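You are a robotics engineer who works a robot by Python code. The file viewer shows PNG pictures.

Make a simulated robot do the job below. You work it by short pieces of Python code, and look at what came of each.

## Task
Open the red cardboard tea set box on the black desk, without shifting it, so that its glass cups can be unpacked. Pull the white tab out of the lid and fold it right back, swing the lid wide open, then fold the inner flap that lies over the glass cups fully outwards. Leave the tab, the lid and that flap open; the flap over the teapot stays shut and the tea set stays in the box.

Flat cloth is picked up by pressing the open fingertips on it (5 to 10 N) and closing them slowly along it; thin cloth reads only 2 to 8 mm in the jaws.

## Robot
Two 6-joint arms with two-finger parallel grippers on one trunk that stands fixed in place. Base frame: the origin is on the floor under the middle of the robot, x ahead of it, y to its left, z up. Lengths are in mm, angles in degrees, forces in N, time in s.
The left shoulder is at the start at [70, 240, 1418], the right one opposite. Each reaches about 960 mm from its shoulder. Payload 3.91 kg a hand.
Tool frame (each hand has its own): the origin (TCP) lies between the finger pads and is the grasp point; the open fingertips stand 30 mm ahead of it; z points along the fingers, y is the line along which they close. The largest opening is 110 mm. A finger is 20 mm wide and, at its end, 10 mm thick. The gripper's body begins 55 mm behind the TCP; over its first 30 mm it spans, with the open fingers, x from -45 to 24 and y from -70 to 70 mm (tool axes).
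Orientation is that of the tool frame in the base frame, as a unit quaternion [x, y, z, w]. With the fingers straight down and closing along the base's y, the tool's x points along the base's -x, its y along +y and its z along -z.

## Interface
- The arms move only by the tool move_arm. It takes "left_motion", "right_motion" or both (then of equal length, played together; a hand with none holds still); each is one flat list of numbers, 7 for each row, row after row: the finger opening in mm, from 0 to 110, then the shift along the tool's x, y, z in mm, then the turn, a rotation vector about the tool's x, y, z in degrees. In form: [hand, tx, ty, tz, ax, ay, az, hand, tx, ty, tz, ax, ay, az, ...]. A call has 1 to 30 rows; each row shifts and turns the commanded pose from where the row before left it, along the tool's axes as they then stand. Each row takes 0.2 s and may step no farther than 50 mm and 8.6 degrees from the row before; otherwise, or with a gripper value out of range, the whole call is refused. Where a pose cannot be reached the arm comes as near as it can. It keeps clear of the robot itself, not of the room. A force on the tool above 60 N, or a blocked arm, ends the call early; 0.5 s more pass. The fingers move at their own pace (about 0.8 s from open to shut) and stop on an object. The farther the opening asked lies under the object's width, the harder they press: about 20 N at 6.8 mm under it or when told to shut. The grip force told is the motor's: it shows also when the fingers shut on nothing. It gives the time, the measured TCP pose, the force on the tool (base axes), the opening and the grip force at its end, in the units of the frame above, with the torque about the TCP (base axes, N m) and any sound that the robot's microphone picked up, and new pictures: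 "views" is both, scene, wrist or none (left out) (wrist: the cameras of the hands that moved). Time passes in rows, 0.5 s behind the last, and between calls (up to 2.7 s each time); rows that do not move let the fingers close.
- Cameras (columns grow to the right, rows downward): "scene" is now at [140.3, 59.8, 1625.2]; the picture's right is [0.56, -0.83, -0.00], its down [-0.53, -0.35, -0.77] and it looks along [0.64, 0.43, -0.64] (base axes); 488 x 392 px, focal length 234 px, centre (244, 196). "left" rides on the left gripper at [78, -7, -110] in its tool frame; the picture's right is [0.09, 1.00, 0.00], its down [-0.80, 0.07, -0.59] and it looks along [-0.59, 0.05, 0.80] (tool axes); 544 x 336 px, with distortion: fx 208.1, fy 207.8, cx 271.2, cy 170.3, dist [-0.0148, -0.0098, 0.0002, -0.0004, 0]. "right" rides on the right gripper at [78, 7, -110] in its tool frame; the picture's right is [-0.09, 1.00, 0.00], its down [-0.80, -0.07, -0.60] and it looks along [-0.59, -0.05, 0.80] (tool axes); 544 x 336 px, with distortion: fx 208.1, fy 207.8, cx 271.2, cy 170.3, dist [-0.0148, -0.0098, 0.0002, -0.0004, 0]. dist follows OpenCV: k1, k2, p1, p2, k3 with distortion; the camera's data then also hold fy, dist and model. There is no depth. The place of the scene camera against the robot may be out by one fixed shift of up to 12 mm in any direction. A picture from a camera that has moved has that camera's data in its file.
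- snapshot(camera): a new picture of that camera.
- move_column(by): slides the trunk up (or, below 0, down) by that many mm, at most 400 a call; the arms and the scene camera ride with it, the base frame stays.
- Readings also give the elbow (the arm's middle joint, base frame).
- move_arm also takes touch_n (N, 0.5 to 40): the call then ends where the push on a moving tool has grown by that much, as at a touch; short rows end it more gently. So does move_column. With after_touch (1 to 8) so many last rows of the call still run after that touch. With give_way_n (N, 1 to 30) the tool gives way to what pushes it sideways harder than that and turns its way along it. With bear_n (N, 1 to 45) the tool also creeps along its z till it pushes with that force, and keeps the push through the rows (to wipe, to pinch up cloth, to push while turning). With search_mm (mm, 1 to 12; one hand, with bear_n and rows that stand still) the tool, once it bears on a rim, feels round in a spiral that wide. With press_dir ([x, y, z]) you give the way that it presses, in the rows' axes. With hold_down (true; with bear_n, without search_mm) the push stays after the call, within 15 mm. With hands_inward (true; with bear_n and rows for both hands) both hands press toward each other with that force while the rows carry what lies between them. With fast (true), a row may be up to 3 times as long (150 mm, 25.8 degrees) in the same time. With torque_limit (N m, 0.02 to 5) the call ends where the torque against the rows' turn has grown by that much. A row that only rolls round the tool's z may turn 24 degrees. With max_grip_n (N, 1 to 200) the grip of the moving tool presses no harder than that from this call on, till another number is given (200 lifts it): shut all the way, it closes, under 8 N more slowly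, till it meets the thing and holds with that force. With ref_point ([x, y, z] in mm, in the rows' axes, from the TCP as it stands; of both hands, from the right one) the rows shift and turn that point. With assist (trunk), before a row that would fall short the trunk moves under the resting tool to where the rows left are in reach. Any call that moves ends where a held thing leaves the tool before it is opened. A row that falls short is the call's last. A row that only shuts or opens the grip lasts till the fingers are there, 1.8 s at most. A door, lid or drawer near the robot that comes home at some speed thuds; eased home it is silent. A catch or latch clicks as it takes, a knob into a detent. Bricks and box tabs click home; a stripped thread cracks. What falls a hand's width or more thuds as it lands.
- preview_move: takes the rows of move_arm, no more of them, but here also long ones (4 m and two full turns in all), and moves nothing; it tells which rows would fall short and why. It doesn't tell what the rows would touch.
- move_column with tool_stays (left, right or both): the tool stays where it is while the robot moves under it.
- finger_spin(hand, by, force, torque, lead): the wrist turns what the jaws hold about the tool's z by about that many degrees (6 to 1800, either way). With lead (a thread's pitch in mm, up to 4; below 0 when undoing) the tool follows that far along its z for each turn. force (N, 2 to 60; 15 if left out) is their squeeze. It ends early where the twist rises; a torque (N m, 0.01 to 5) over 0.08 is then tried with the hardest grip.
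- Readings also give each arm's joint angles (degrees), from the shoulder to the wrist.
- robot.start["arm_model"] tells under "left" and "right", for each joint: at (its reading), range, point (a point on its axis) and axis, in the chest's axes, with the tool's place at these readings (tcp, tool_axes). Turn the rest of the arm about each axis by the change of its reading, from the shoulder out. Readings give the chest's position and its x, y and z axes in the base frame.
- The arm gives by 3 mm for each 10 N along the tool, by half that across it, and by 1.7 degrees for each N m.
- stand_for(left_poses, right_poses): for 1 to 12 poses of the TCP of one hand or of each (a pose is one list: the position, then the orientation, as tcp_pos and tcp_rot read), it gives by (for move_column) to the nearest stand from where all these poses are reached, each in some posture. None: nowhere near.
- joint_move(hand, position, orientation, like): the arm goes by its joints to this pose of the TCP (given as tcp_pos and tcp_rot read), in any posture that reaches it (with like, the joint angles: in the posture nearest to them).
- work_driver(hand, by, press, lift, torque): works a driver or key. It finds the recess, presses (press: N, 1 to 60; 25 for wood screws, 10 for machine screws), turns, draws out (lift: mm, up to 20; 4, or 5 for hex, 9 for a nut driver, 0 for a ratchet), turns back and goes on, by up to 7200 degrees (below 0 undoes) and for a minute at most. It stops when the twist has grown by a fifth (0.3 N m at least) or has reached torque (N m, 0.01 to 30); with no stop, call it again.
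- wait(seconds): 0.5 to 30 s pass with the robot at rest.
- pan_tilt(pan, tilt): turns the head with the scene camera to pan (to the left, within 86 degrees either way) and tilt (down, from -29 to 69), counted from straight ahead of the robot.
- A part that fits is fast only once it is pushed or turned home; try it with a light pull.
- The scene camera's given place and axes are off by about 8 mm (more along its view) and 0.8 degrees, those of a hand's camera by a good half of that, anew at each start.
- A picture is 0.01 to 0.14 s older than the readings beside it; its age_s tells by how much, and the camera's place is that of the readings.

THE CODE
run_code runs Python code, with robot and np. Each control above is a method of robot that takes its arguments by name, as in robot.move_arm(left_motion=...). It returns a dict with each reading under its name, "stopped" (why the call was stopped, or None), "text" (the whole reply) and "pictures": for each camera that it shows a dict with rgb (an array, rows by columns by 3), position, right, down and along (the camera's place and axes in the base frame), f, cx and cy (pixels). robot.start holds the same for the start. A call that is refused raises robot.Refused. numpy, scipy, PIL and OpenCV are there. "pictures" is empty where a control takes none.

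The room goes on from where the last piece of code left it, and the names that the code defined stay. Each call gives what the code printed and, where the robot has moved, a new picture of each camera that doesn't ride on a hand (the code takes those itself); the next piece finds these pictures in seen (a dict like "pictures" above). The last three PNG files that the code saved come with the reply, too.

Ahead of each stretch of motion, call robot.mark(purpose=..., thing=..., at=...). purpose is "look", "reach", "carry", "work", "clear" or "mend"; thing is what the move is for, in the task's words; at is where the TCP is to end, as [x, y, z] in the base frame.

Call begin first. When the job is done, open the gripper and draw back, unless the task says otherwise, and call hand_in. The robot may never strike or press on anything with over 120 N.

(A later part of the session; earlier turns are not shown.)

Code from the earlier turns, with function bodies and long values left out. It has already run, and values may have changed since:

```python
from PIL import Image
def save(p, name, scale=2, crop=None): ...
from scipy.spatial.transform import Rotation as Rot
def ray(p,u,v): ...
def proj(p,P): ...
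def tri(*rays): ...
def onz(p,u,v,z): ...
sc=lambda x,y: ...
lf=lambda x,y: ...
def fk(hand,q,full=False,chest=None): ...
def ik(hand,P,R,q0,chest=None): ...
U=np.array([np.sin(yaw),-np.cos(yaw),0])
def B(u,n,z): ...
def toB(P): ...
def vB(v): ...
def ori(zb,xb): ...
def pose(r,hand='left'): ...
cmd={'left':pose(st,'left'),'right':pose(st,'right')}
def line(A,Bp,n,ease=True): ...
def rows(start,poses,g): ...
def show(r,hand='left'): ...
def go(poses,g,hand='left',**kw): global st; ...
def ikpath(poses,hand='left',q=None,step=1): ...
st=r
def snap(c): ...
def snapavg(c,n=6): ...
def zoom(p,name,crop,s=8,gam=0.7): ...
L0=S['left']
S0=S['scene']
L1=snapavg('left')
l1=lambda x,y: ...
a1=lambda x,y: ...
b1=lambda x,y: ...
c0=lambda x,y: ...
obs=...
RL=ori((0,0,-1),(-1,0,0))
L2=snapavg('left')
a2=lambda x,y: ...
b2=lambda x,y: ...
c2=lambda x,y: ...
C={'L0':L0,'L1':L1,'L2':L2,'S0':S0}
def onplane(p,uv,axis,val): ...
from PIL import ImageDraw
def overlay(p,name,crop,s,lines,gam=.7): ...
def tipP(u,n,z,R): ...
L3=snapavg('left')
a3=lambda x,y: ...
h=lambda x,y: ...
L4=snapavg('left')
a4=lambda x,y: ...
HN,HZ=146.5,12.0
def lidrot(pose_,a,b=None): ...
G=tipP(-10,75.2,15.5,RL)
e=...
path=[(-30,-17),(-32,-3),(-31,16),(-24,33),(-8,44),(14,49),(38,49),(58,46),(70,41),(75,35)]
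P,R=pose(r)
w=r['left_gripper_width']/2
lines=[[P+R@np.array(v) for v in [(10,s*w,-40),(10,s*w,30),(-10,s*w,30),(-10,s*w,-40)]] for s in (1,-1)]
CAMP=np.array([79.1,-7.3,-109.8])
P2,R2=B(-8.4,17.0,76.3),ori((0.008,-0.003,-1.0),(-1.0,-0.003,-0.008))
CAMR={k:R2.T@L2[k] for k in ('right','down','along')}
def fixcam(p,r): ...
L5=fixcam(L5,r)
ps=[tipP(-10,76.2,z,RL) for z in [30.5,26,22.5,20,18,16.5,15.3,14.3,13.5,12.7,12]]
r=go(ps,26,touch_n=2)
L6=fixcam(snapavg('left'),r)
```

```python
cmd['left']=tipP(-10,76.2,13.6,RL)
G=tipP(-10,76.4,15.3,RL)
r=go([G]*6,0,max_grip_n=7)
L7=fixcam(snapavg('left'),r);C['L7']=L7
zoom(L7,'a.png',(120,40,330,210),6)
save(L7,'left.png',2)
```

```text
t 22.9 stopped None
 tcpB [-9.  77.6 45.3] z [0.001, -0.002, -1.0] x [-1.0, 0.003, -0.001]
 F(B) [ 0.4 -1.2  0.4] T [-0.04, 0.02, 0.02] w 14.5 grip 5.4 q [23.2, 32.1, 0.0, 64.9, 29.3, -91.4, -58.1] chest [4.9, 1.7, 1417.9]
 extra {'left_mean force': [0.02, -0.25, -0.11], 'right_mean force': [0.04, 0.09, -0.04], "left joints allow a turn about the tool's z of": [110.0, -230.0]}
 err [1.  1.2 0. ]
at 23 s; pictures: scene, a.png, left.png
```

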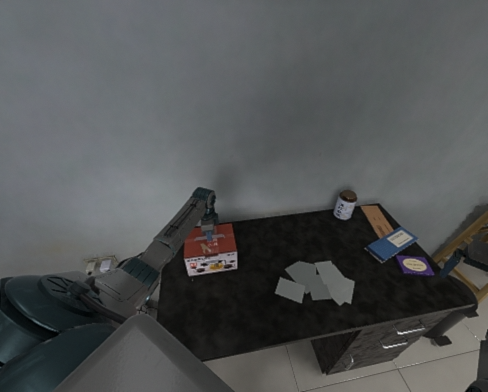

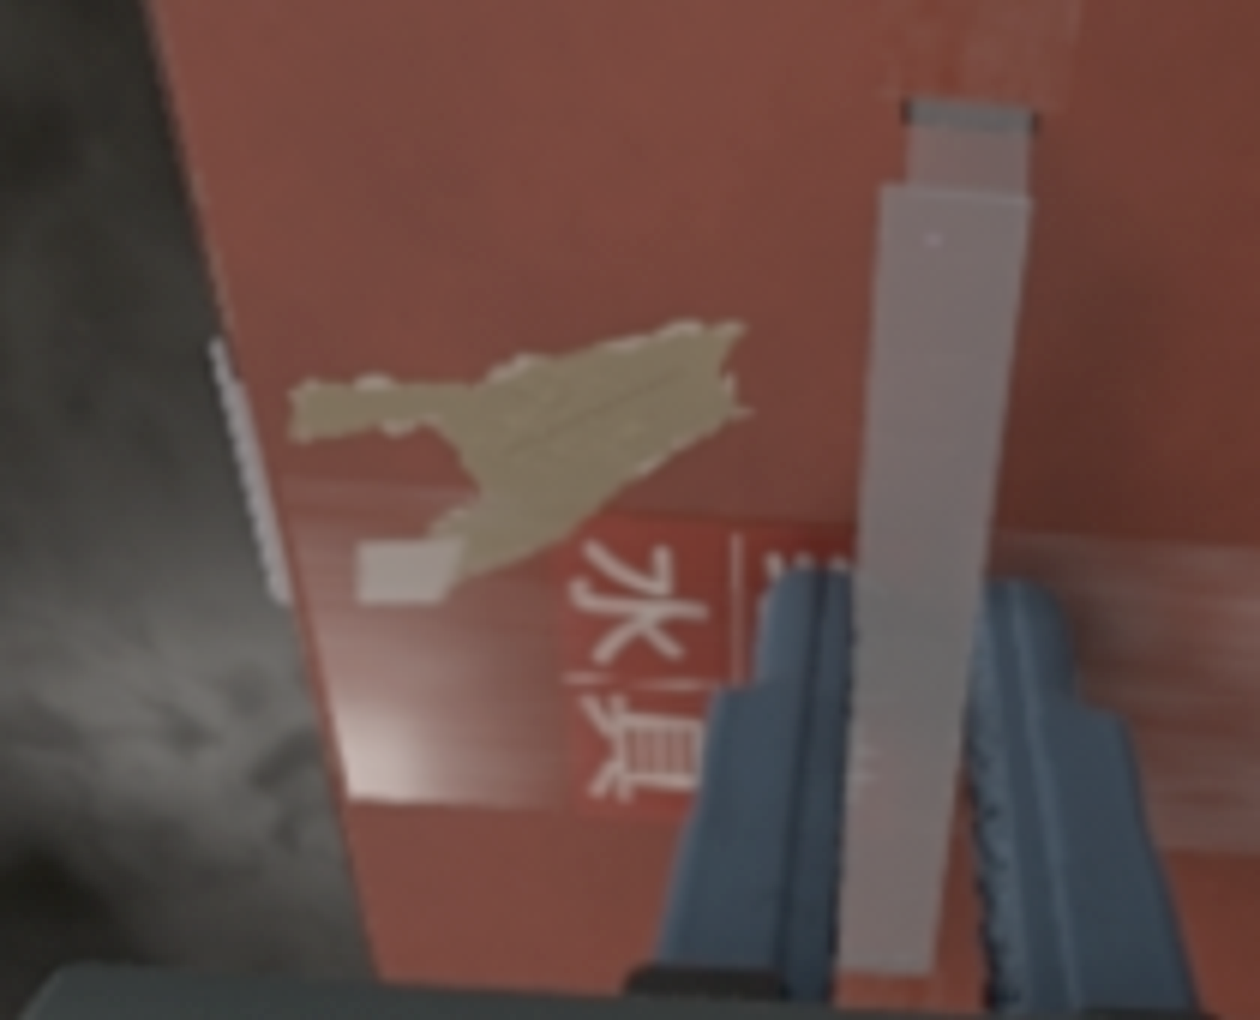

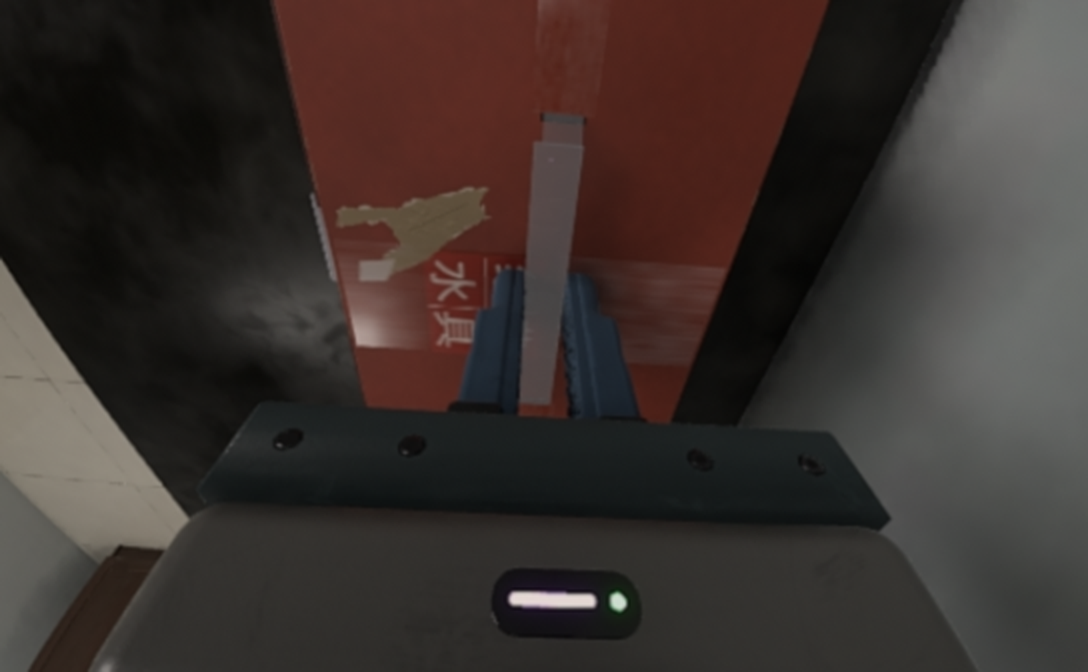

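```python
def camat(p,pz):
    P,R=pz;p=dict(p);p['position']=P+R@CAMP
    for k in CAMR:p[k]=R@CAMR[k]
    return p
L7=camat(L7,G)
print([onplane(L7,h(*x),2,13.5) for x in [(828,2),(750,210),(672,420),(274,2),(366,405)]])
print('desk back',[onplane(L7,h(*x),2,-108.5) for x in [(945,20),(742,420)]])
bk=np.mean([onplane(L7,h(*x),2,13.5)[1] for x in [(828,2),(750,210),(672,420)]]);print(bk)
assert 143<bk<151
HN,HZ=bk-1,12.0
As=np.array([1,2.5,4.5,7,9.5,12,14.5,17,19.5,22,24.5,26.5,28]);Bs=np.minimum(As,As*22/28)
ps=[lidrot(G,a,b) for a,b in zip(As,Bs)]
print(robot.preview_move(left_motion=rows(cmd['left'],ps,0))['text'])
robot.mark(purpose='work',thing='lid',at=ps[-1][0].tolist())
r=go(ps,0,touch_n=4)
L8=fixcam(snapavg('left'),r);C['L8']=L8
save(L8,'left.png',2)
S8=snapavg('scene');zoom(S8,'s.png',(160,180,270,290),8)
```

```text
[array([-105.6,  145.1,   13.5]), array([-47.9, 144.5,  13.5]), array([ 56.6, 145.6,  13.5]), array([-92.3,  -3.4,  13.5]), array([58.9, -2.5, 13.5])]
desk back [array([-121.4,  276.7, -108.5]), array([ 177. ,  276. , -108.5])]
145.0522598727541
every row is in reach
t 26.2 stopped None
 tcpB [-10.   97.   74.9] z [0.002, -0.379, -0.925] x [-1.0, -0.002, -0.002]
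 F(B) [ 0.  -2.   0.7] T [-0.06, -0.06, -0.01] w 14.6 grip 5.7 q [42.8, 31.5, 0.0, 35.1, 30.4, -103.9, -70.0] chest [4.3, 0.2, 1417.7]
 extra {"left joints allow a turn about the tool's z of": [100.0, -240.0]}
 err [-0.  -0.7  0.7]
at 26 s; pictures: scene, left.png, s.png
```

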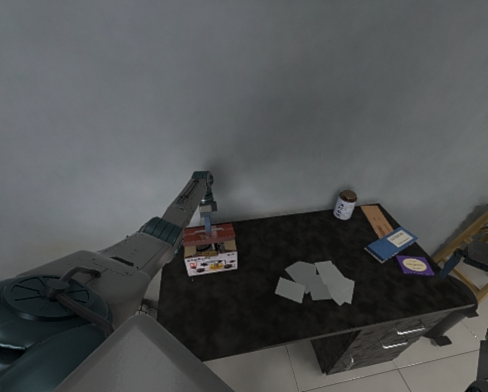

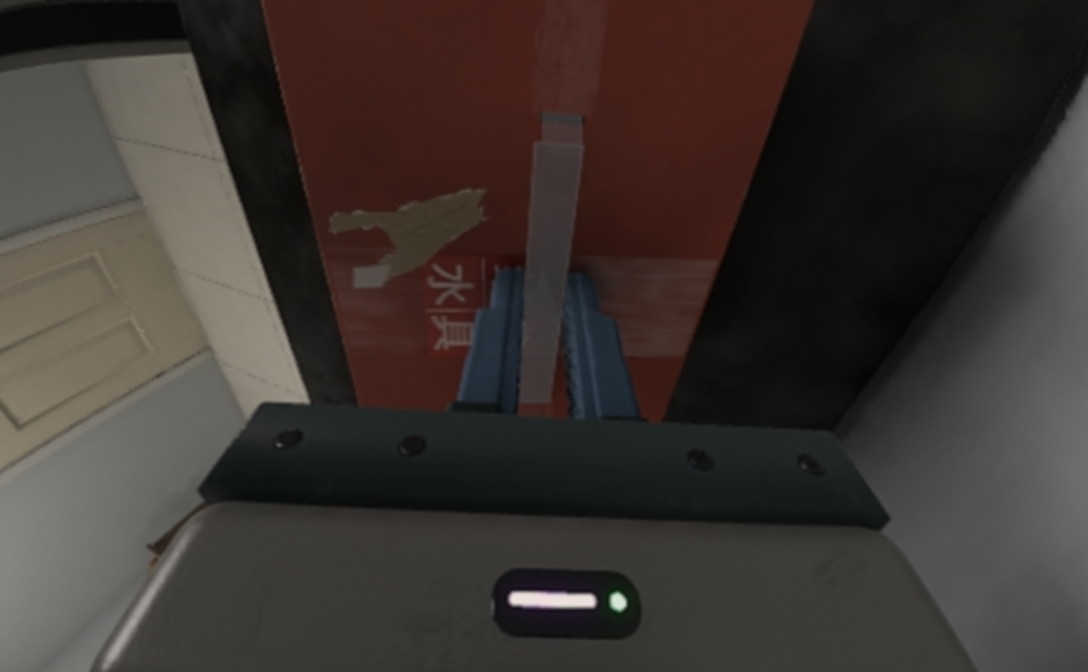

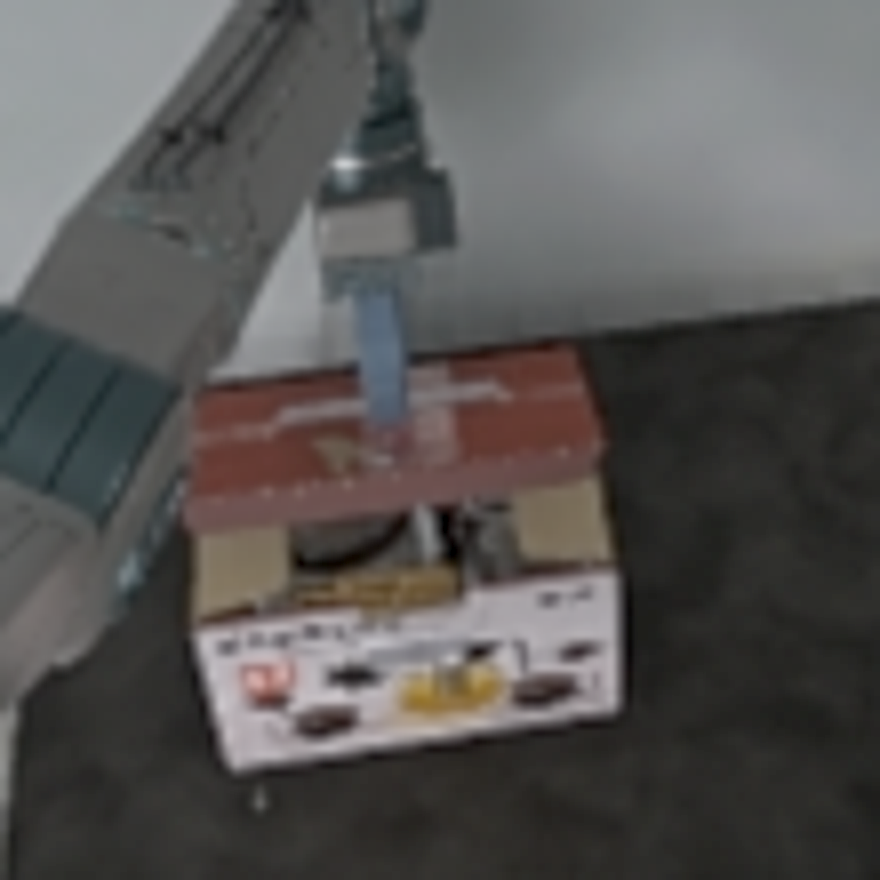

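```python
P,R=cmd['left']
ps=[(P-R[:,2]*d,R) for d in [0,0,0,4,12]]
robot.mark(purpose='clear',thing='lid',at=ps[-1][0].tolist())
r=go(ps,26)
L9=fixcam(snapavg('left'),r);C['L9']=L9
save(L9,'left.png',2)
S9=snapavg('scene');zoom(S9,'s.png',(160,180,270,290),8)
```

```text
t 28.0 stopped None
 tcpB [-11.  101.9  84.1] z [0.003, -0.373, -0.928] x [-1.0, -0.0, -0.004]
 F(B) [0.3 0.6 0.2] T [-0.03, 0.03, -0.02] w 25.8 grip 0.2 q [43.1, 32.0, 0.0, 36.3, 30.5, -104.9, -69.7] chest [4.6, 1.8, 1417.4]
 extra {"left joints allow a turn about the tool's z of": [100.0, -240.0]}
 err [-1.  -0.3 -1.3]
at 28 s; pictures: scene, left.png, s.png
```

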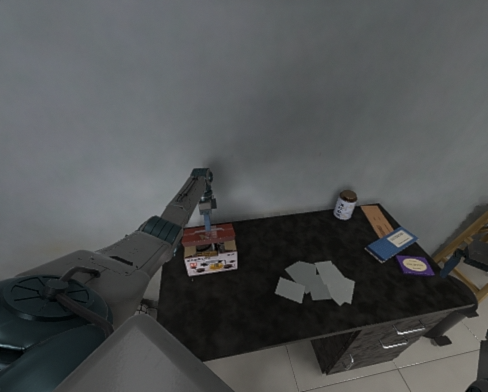

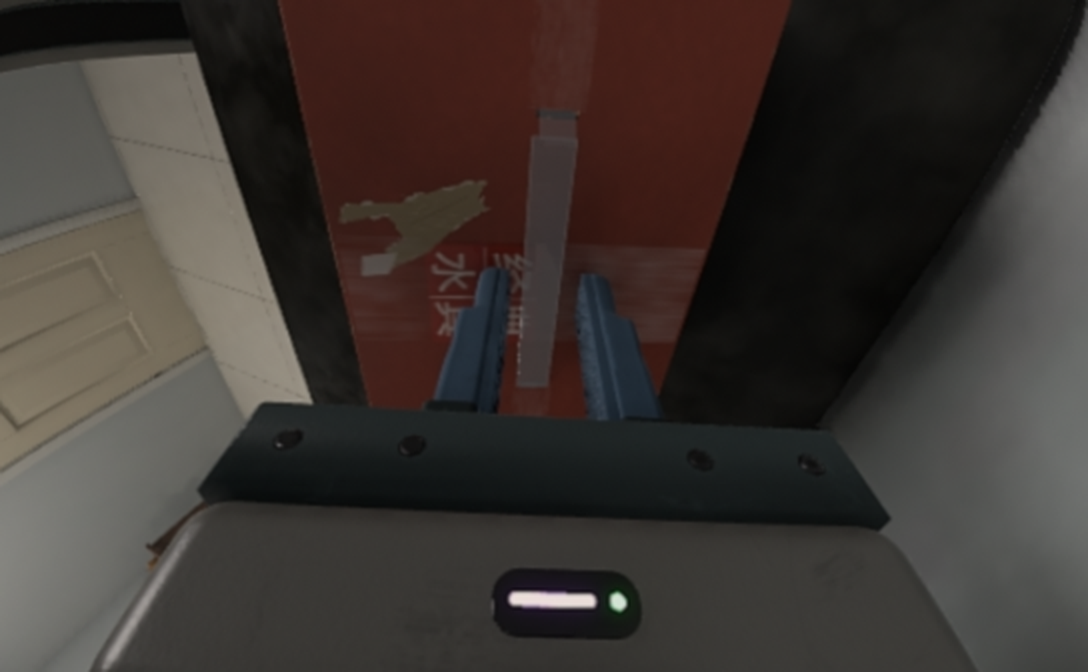

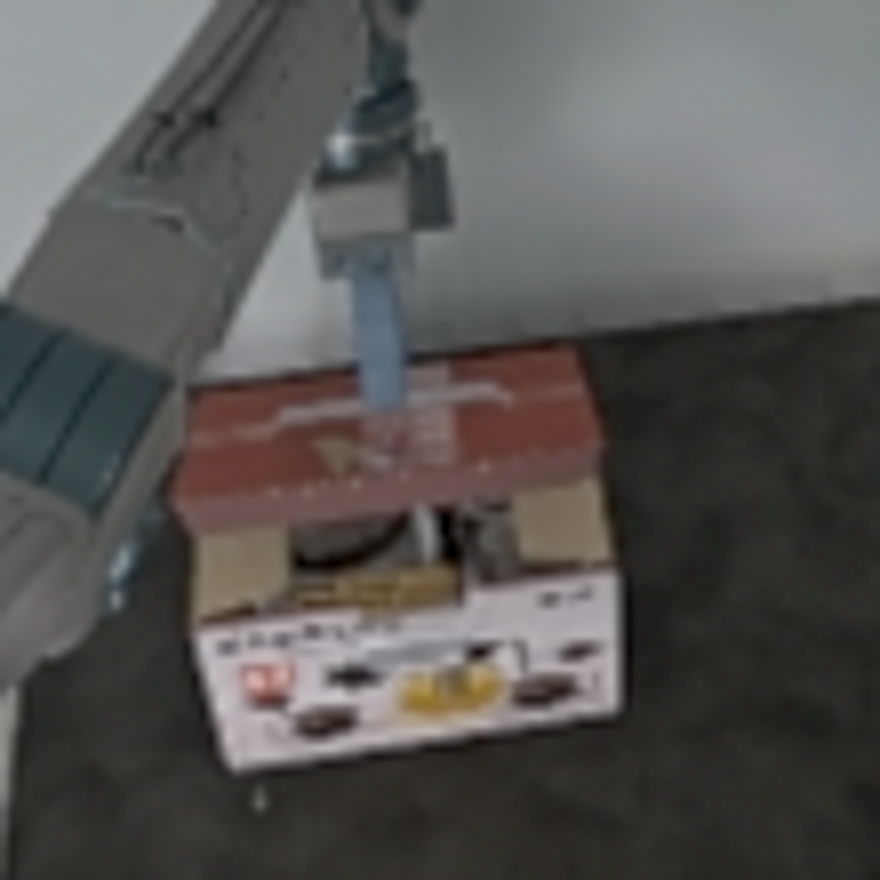

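```python
from scipy.interpolate import CubicSpline
def Rt(t): t=np.radians(t); return ori((0,np.sin(t),-np.cos(t)),(-1,0,0))
def spl(W,n,ease=.5):
    W=np.array(W,float); d=np.r_[0,np.cumsum(np.linalg.norm(np.diff(W,axis=0),axis=1))]; d/=d[-1]
    s=np.arange(1,n+1)/n; s=(1-ease)*s+ease*(3*s**2-2*s**3)
    return CubicSpline(d,W,bc_type='natural')(s),s
P,R=cmd['left'];t0=toB(P+30*R[:,2]);print(t0)
W,s=spl([t0[1:],(84,82),(55,106),(15,114),(-18,100),(-27,74),(-14,56)],14)
ps=[tipP(-10,n,z,Rt(-22+87*k)) for (n,z),k in zip(W,s)]
ikpath(ps,step=2)
print(robot.preview_move(left_motion=rows(cmd['left'],ps,0))['text'])
robot.mark(purpose='reach',thing='lid',at=ps[-1][0].tolist())
r=go(ps,[26,26,20,10]+[0]*10)
L10=fixcam(snapavg('left'),r);C['L10']=L10
def lidlines(a,fl=18):
    a=np.radians(a);e=np.array([-np.cos(a),np.sin(a)]);d=np.array([-np.sin(a),-np.cos(a)]);H=np.array([HN,HZ])
    p0=H-1.5*d;p1=H+147.5*e-1.5*d;p2=H+147.5*e+fl*d
    return [[B(u,*p) for u,p in [(-113.5,p0),(-113.5,p1),(-113.5,p2),(93.5,p2),(93.5,p1),(93.5,p0),(-113.5,p0)]],[B(-113.5,*p1),B(93.5,*p1)]]
boxl=[[B(-113.5,-6.5,z),B(93.5,-6.5,z),B(93.5,145,z),B(-113.5,145,z),B(-113.5,-6.5,z)] for z in (10,-108.5)]
overlay(L10,'left.png',(0,0,544,336),2,lidlines(28)+boxl)
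```

```text
[-10.   90.9  57.5]
0 [-10.   98.8  94.2] [  40.1   32.3    0.    43.1   31.2 -105.   -67.2] 0.0 elbow [ 308.4  459.1 1165.8]
2 [-10.   84.7 116.7] [  30.    34.5    0.    63.7   33.6 -104.1  -58.9] 0.0 elbow [ 256.5  472.2 1135.6]
4 [-10.   53.3 135.1] [ 18.8  36.6   0.   84.1  31.5 -99.4 -49.4] 0.0 elbow [ 195.3  484.5 1113.2]
6 [-10.   13.2 141.9] [  7.8  36.4   0.  100.6  21.1 -92.4 -41.2] 0.0 elbow [ 134.9  483.  1093.9]
8 [-10.  -26.5 131.5] [ -2.1  31.    0.  110.4   2.4 -83.4 -36.6] 0.0 elbow [  77.1  450.9 1066.2]
10 [-10.  -50.1 102.1] [ -9.2  22.6   0.  110.5 -18.5 -69.4 -32.9] 0.0 elbow [  29.   397.2 1041.3]
12 [-10.  -46.4  76.6] [-11.3  18.    0.  104.6 -35.1 -56.8 -24.8] 0.0 elbow [  13.4  366.6 1031.9]
13 [-10.  -41.2  68.7] [-11.2  17.    0.  101.7 -41.4 -52.9 -20.5] 0.0 elbow [  13.3  359.8 1029.7]
every row is in reach
t 31.6 stopped None
 tcpB [ -9.5 -42.   68.3] z [-0.002, 0.905, -0.425] x [-1.0, -0.002, 0.002]
 F(B) [-0.3 -0.3  0.1] T [-0.01, 0.04, -0.06] w 0.0 grip 7.6 q [-11.6, 17.0, 0.0, 102.4, -41.3, -53.5, -20.8] chest [5.0, 1.4, 1418.4]
 extra {"left joints allow a turn about the tool's z of": [150.0, -190.0]}
 err [ 0.5 -0.8 -0.4]
at 32 s; pictures: scene, left.png
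```

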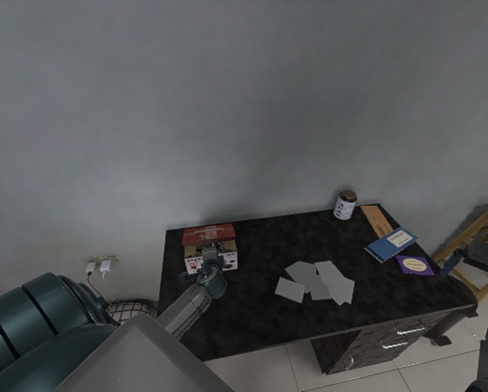

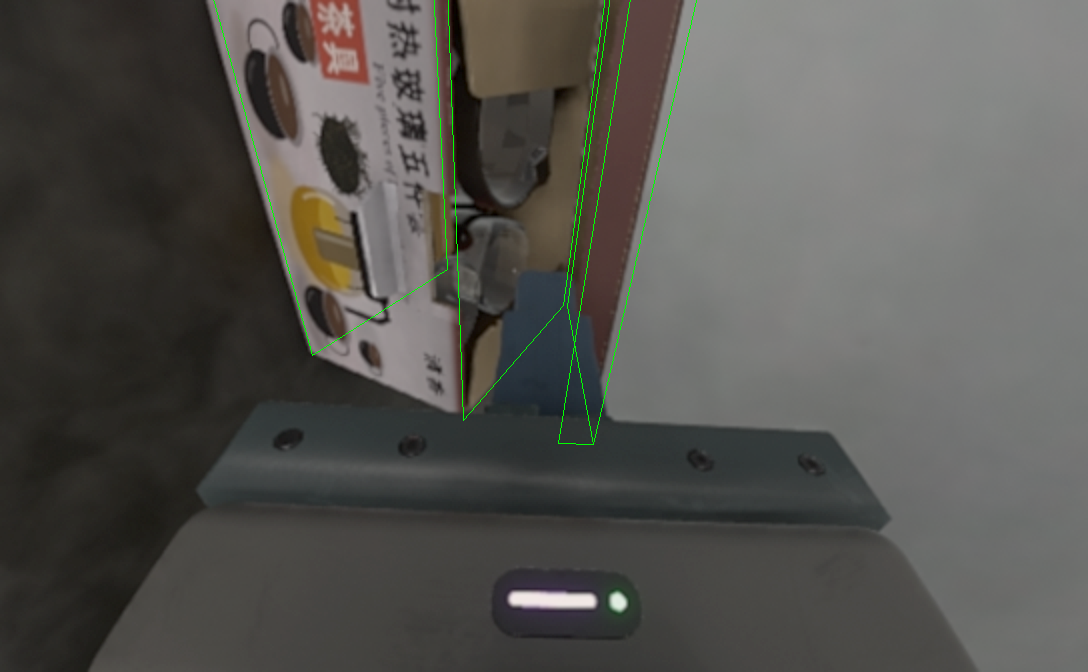

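```python
overlay(L10,'a.png',(200,0,360,215),5,lidlines(26.6,21))
S10=snapavg('scene');zoom(S10,'s.png',(160,180,270,290),8)
```

```text
at 32 s; pictures: a.png, s.png
```

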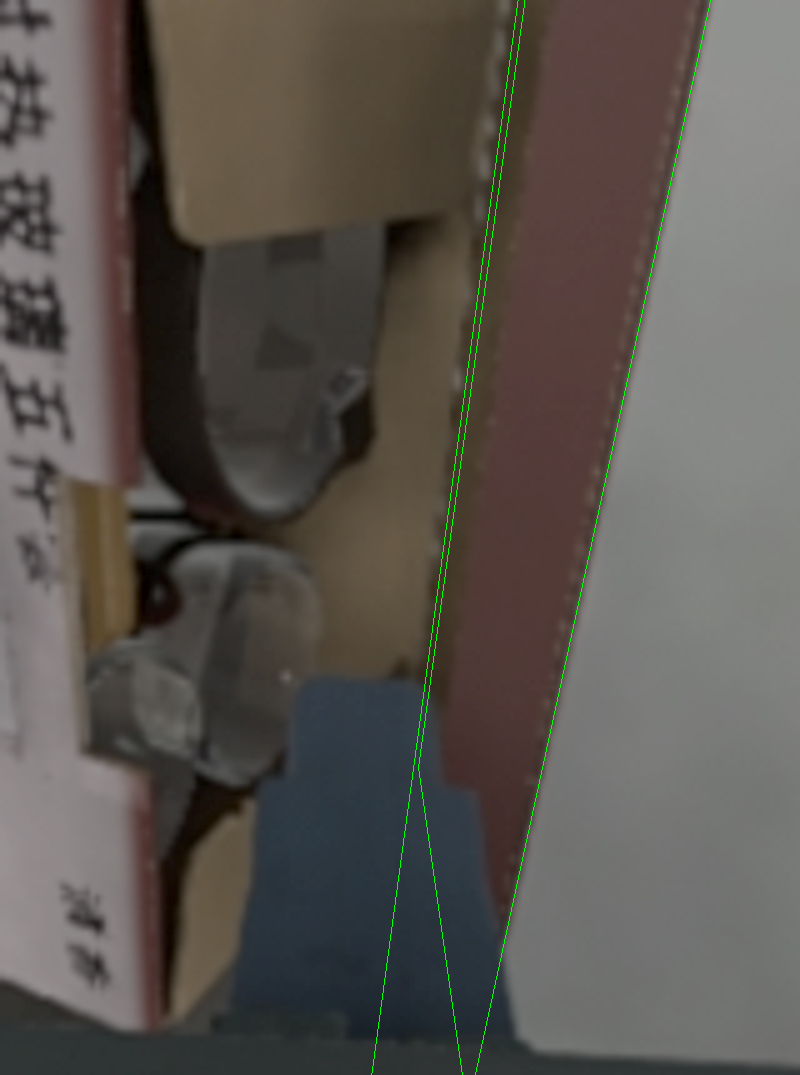

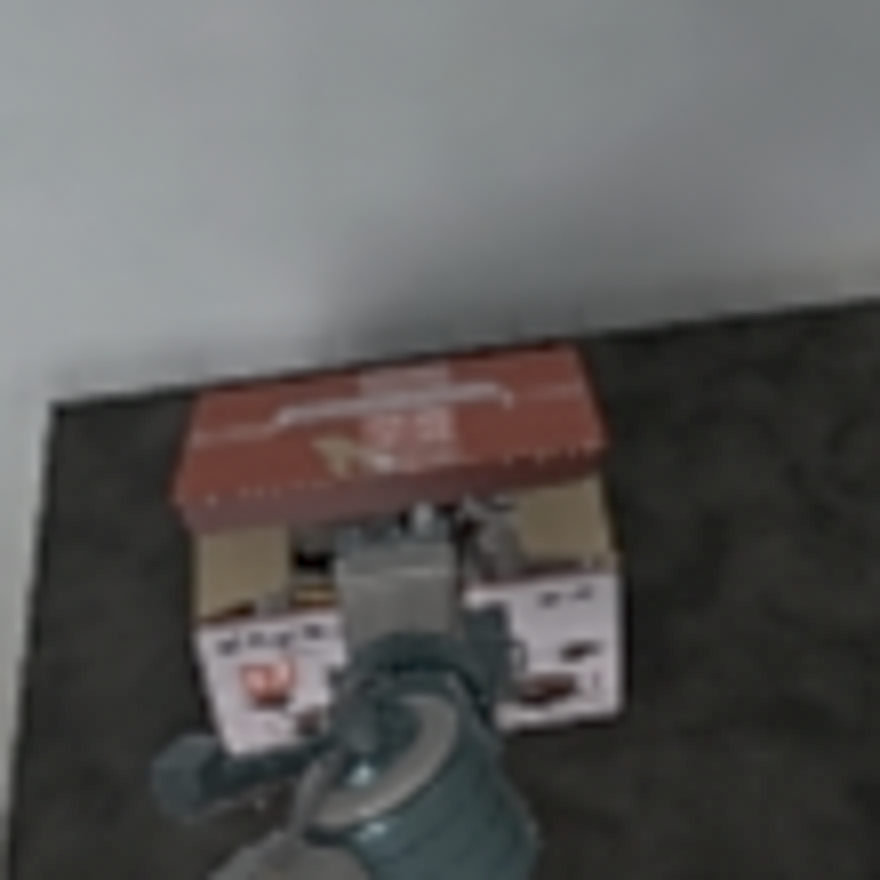

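```python
def arcp(psi,rad=119): return (HN-rad*np.cos(np.radians(psi)),HZ+rad*np.sin(np.radians(psi)))
def tiltf(psi): return np.interp(psi,[0,45,88,150,175],[65,65,57,33,25])
ps=[tipP(-10,n,z,Rt(65)) for n,z in [(-7,50),(4,42),(16,37),(26,38)]]
for psi in [17,22,28,35,42,49,56,63,70,77,83,88]:
    ps.append(tipP(-10,*arcp(psi),Rt(tiltf(psi))))
ikpath(ps,step=3)
print(robot.preview_move(left_motion=rows(cmd['left'],ps,0))['text'])
robot.mark(purpose='work',thing='lid',at=ps[-1][0].tolist())
r=go(ps,0)
L11=fixcam(snapavg('left'),r);C['L11']=L11
overlay(L11,'left.png',(0,0,544,336),2,lidlines(90.5,20)+boxl)
S11=snapavg('scene');zoom(S11,'s.png',(160,180,270,290),8)
```

```text
0 [-10.  -34.2  62.7] [-10.6  17.3   0.   99.7 -41.6 -51.9 -19.6] 0.0 elbow [  18.6  361.4 1030.9]
3 [-10.   -1.2  50.7] [ -7.1  19.1   0.   93.8 -40.6 -49.4 -18.2] 0.0 elbow [  43.   373.8 1032.5]
6 [-10.   11.8  80.5] [ -6.1  21.6   0.   96.9 -36.  -52.5 -21.5] 0.0 elbow [  50.4  390.3 1038.2]
9 [-10.   39.  114.8] [ -3.2  25.4   0.   98.4 -29.2 -55.9 -25.4] 0.0 elbow [  70.3  415.7 1048.7]
12 [-10.   77.3 138.7] [  1.9  29.7   0.   96.4 -18.8 -59.3 -30.7] 0.0 elbow [ 102.5  442.9 1064.3]
15 [-10.  114.7 147.3] [  7.1  32.1   0.   91.3 -11.7 -59.8 -35. ] 0.0 elbow [ 133.5  457.3 1077.2]
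every row is in reach
t 35.2 stopped None
 tcpB [ -9.6 114.6 146.4] z [-0.001, 0.839, -0.545] x [-1.0, -0.003, -0.002]
 F(B) [-0.   0.1  0.4] T [-0.01, -0.04, 0.01] w 0.0 grip 8.0 q [6.6, 32.4, 0.0, 92.4, -11.6, -60.4, -34.5] chest [4.2, 1.4, 1417.7]
 extra {"left joints allow a turn about the tool's z of": [130.0, -200.0]}
 err [ 0.4 -0.2 -0.9]
at 35 s; pictures: scene, left.png, s.png
```

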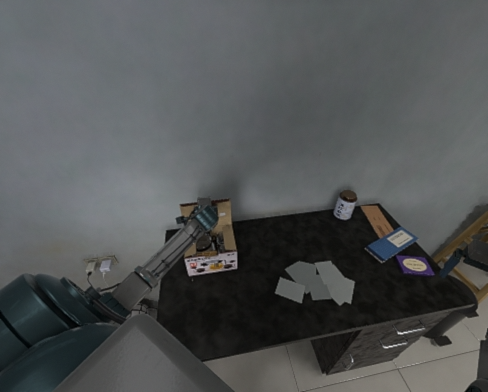

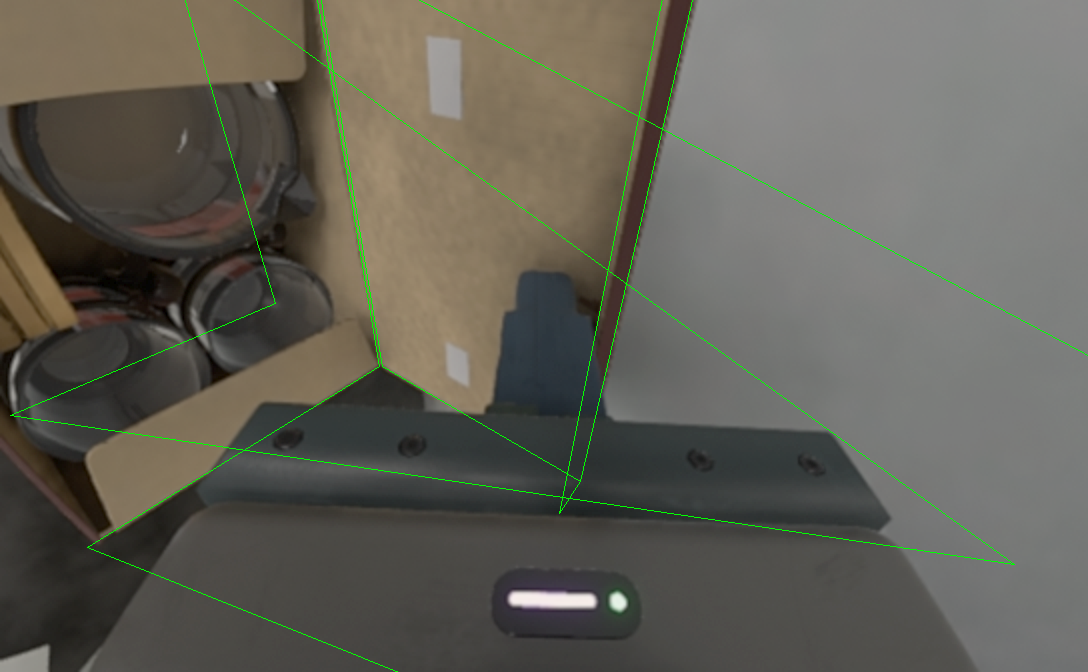

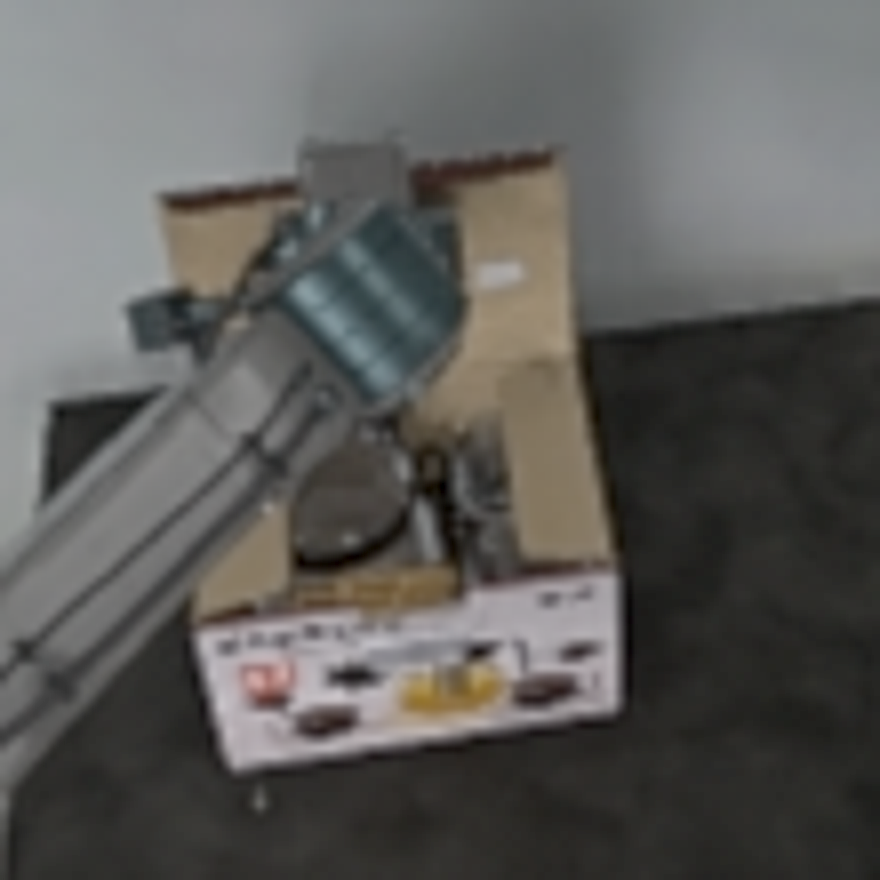

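```python
def tiltf(psi): return np.interp(psi,[0,45,88,130,160,180],[65,65,57,45,40,40])
def dens(lines,k=12): return [[a+(b-a)*s for s in np.linspace(0,1,k)] for ln in lines for a,b in zip(ln[:-1],ln[1:])]
def overlay(p,name,crop,s,lines,gam=.7):
    zoom(p,name,crop,s,gam); im=Image.open(name); d=ImageDraw.Draw(im)
    for ln in dens(lines):
        ln=np.array(ln);v=ln-p['position'];ok=(v@p['along'])/np.linalg.norm(v,axis=1)>.5
        if ok.sum()<2: continue
        uv=(proj(p,ln[ok])+.5-np.array(crop[:2]))*s
        d.line([tuple(x) for x in uv],fill=(0,255,0),width=1)
    im.save(name)
ps=[tipP(-10,*arcp(psi),Rt(tiltf(psi))) for psi in 88+1.4*np.arange(1,31)]
print(robot.preview_move(left_motion=rows(cmd['left'],ps,0))['text'])
robot.mark(purpose='work',thing='lid',at=ps[-1][0].tolist())
r=go(ps,0,touch_n=1.6)
P,R=pose(r);t0=toB(P+30*R[:,2]);psi=np.degrees(np.arctan2(t0[2]-HZ,HN-t0[1]));print(t0,psi)
L12=fixcam(snapavg('left'),r);C['L12']=L12
overlay(L12,'left.png',(0,0,544,336),2,lidlines(psi+1,20)+boxl)
S12=snapavg('scene');zoom(S12,'s.png',(160,180,270,290),8)
```

```text
every row is in reach
t 41.9 stopped None
 tcpB [-10.2 199.7 123.7] z [-0.002, 0.707, -0.707] x [-1.0, -0.0, 0.003]
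 F(B) [-0.3  0.4 -0.1] T [-0.04, -0.01, 0.01] w 0.0 grip 7.7 q [21.4, 33.3, 0.0, 71.0, 2.8, -58.9, -48.6] chest [4.3, 1.4, 1417.7]
 extra {"left joints allow a turn about the tool's z of": [120.0, -220.0]}
 err [-0.2  0.4 -0.7]
[-10.3 220.9 102.5] 130.3402754692339
at 42 s; pictures: scene, left.png, s.png
```

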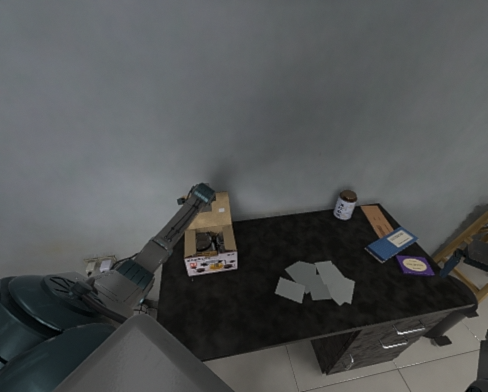

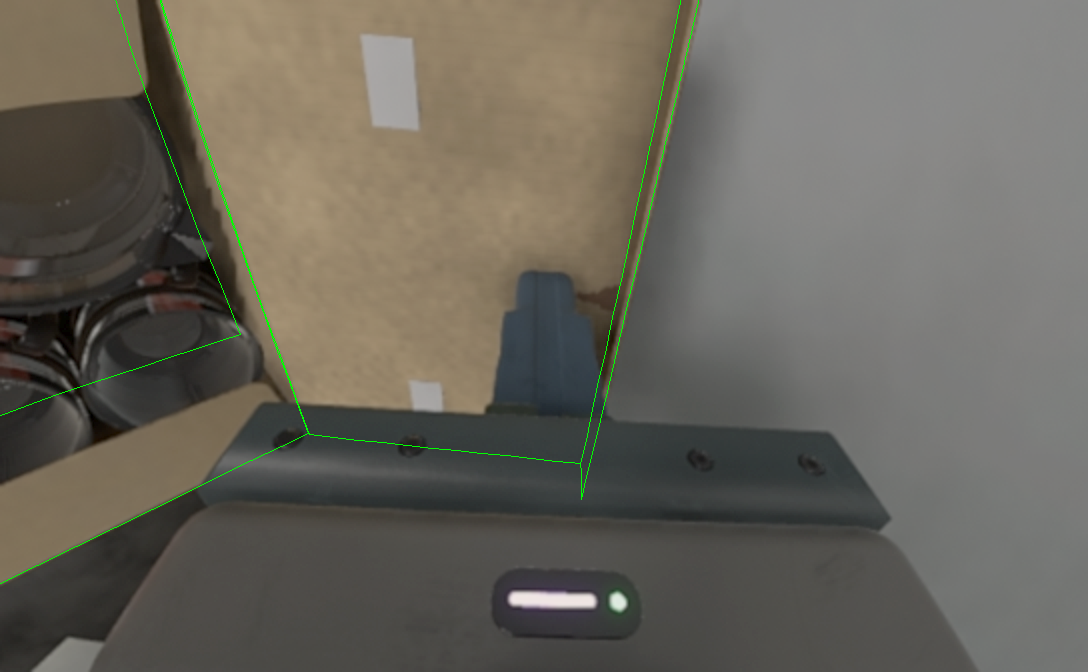

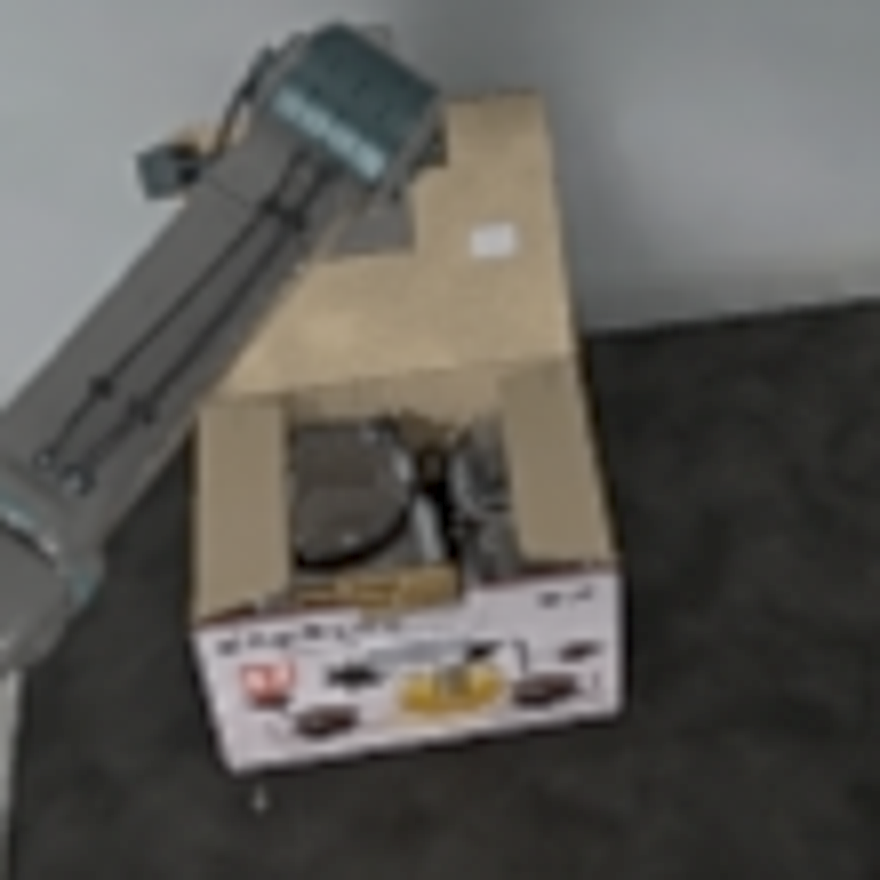

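```python
zoom(L0,'a.png',(330,0,510,60),7)
zoom(L1,'b.png',(400,105,544,200),8)
zoom(S0,'c.png',(70,240,170,330),10)
```

```text
at 42 s; pictures: a.png, b.png, c.png
```

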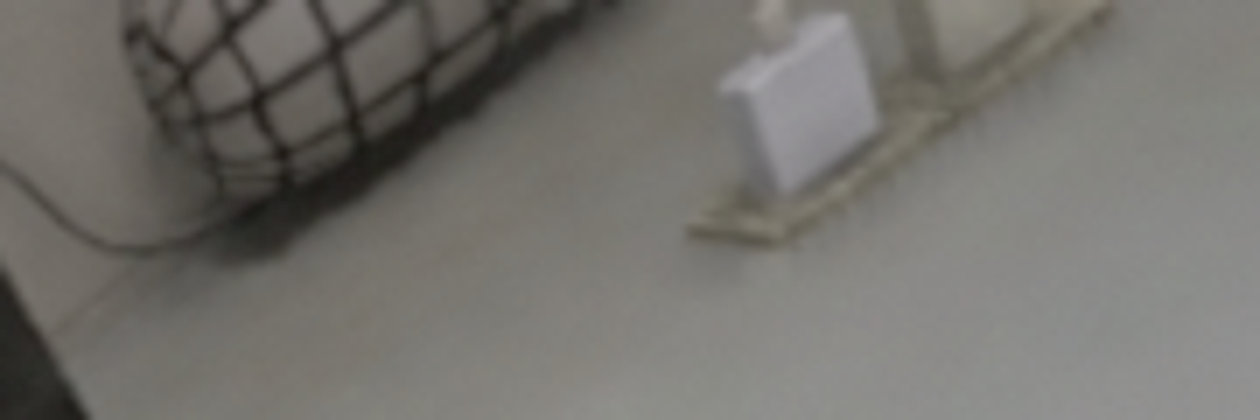

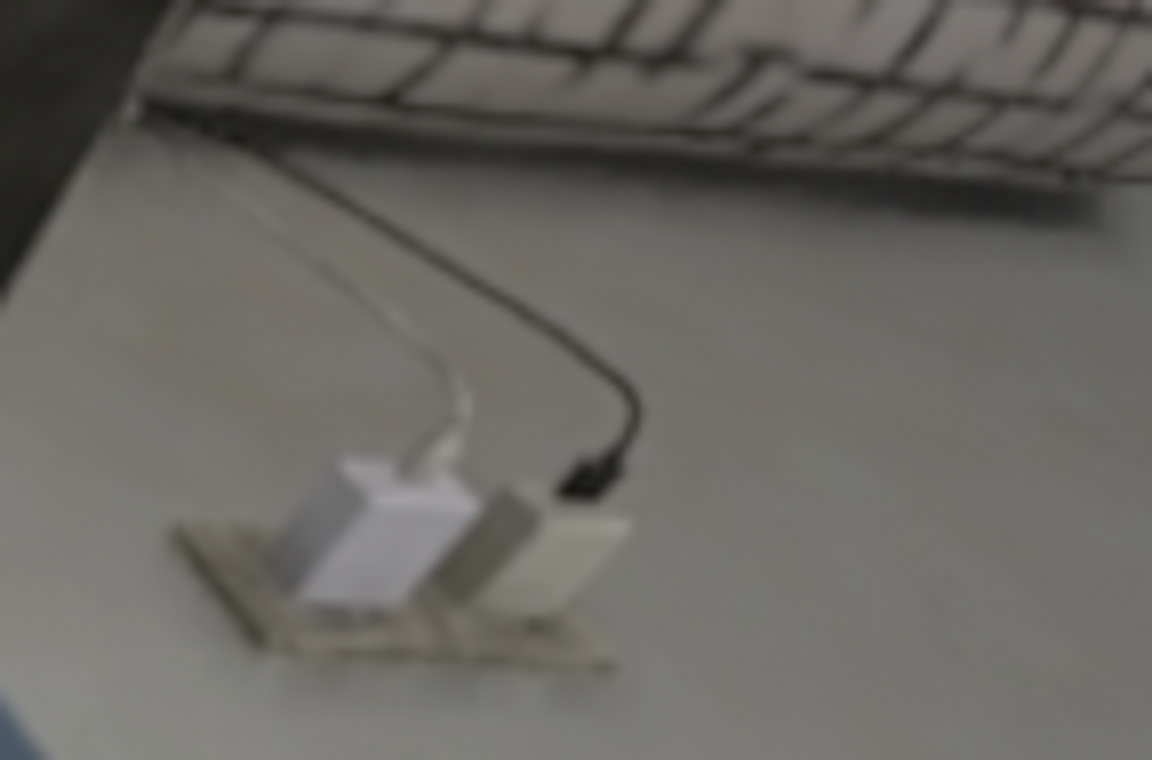

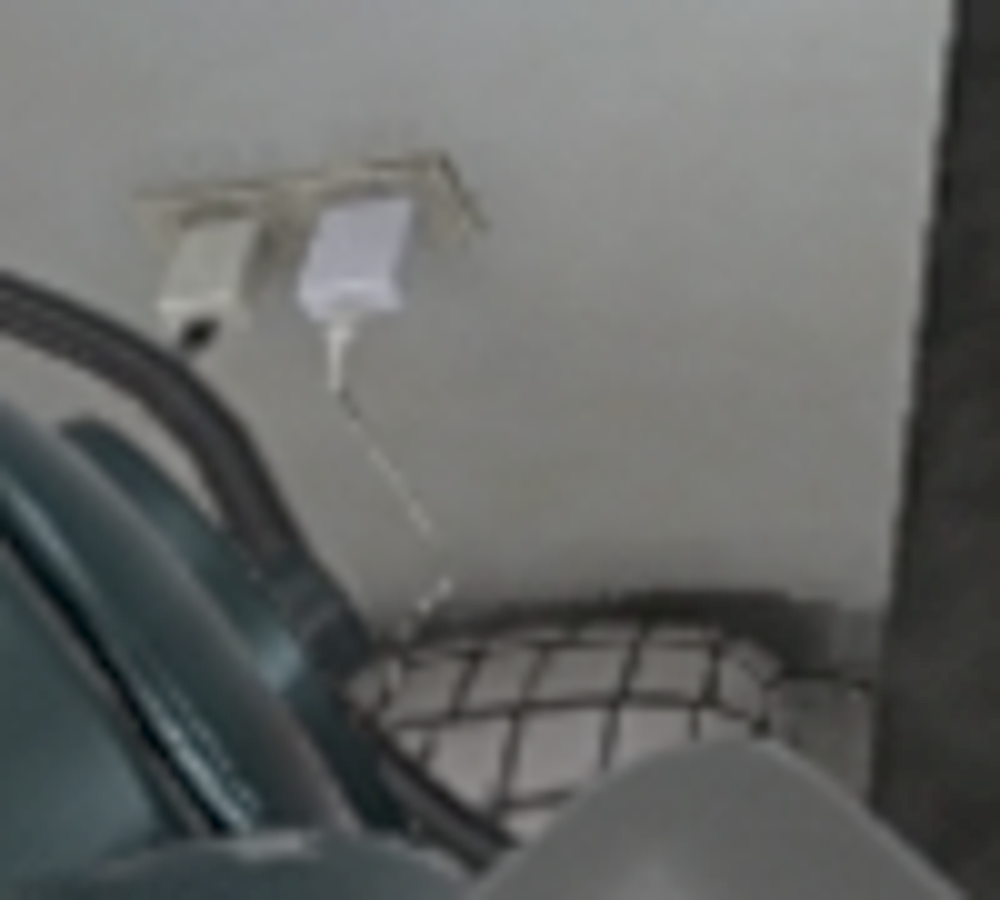

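```python
A=lambda x,y:(330+x/7-.5,y/7-.5);Bq=lambda x,y:(400+x/8-.5,105+y/8-.5);Cq=lambda x,y:(70+x/10-.5,240+y/10-.5)
for a,b,c in [((782,243),(258,650),(445,153)),((686,233),(172,530),(487,228)),((1113,10),(618,668),(132,195))]:
    P,e=tri(ray(L0,*A(*a)),ray(L1,*Bq(*b)));P3,e3=tri(ray(L0,*A(*a)),ray(L1,*Bq(*b)),ray(S0,*Cq(*c)));print(toB(P),e,toB(P3),e3)
print('floor',toB(onz(L0,*A(60,325),0)),toB(onz(L0,*A(130,275),0)),toB(onz(S0,*Cq(830,668),0)))
# right inner flap
zoom(L11,'a.png',(0,100,220,290),5,.6)
zoom(L12,'b.png',(0,100,180,300),5,.6)
for z in (9,12): print([onplane(L11,h(*x),2,z) for x in [(87,455),(355,318),(110,527),(378,362)]],[onplane(L12,h(*x),2,z) for x in [(0,485),(268,380)]],[onplane(L10,(200+x/5-.5,y/5-.5),2,z) for x,y in [(185,870),(250,800),(170,1020)]])
```

```text
[-531.1  283.2 -266.9] [2.4, 2.4] [-501.3  266.8 -236. ] [14.0, 7.3, 13.9]
[-527.5  279.  -331.6] [1.3, 1.3] [-498.5  263.  -297.4] [12.6, 8.0, 13.1]
[-680.2  278.5 -263.2] [0.0, 0.0] [-643.6  262.7 -230.8] [11.6, 10.2, 12.7]
floor [-349.9  250.8 -861. ] [-411.1  255.6 -861. ] [-450.8  297.6 -861. ]
[array([53. , 12.3,  9. ]), array([ 51.5, 135.3,   9. ]), array([91.5,  3. ,  9. ]), array([ 90.4, 144.8,   9. ])] [array([49.9, 44.9,  9. ]), array([ 50.9, 137.2,   9. ])] [array([50. ,  7.6,  9. ]), array([47.5, 35.6,  9. ]), array([89.4,  0.3,  9. ])]
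[array([50.8, 12.4, 12. ]), array([ 49.3, 133.5,  12. ]), array([88.7,  3.2, 12. ]), array([ 87.6, 142.8,  12. ])] [array([47.7, 46.1, 12. ]), array([ 48.7, 136.9,  12. ])] [array([45.9,  3. , 12. ]), array([43.4, 30.2, 12. ]), array([84. , -4.1, 12. ])]
at 42 s; pictures: a.png, b.png
```

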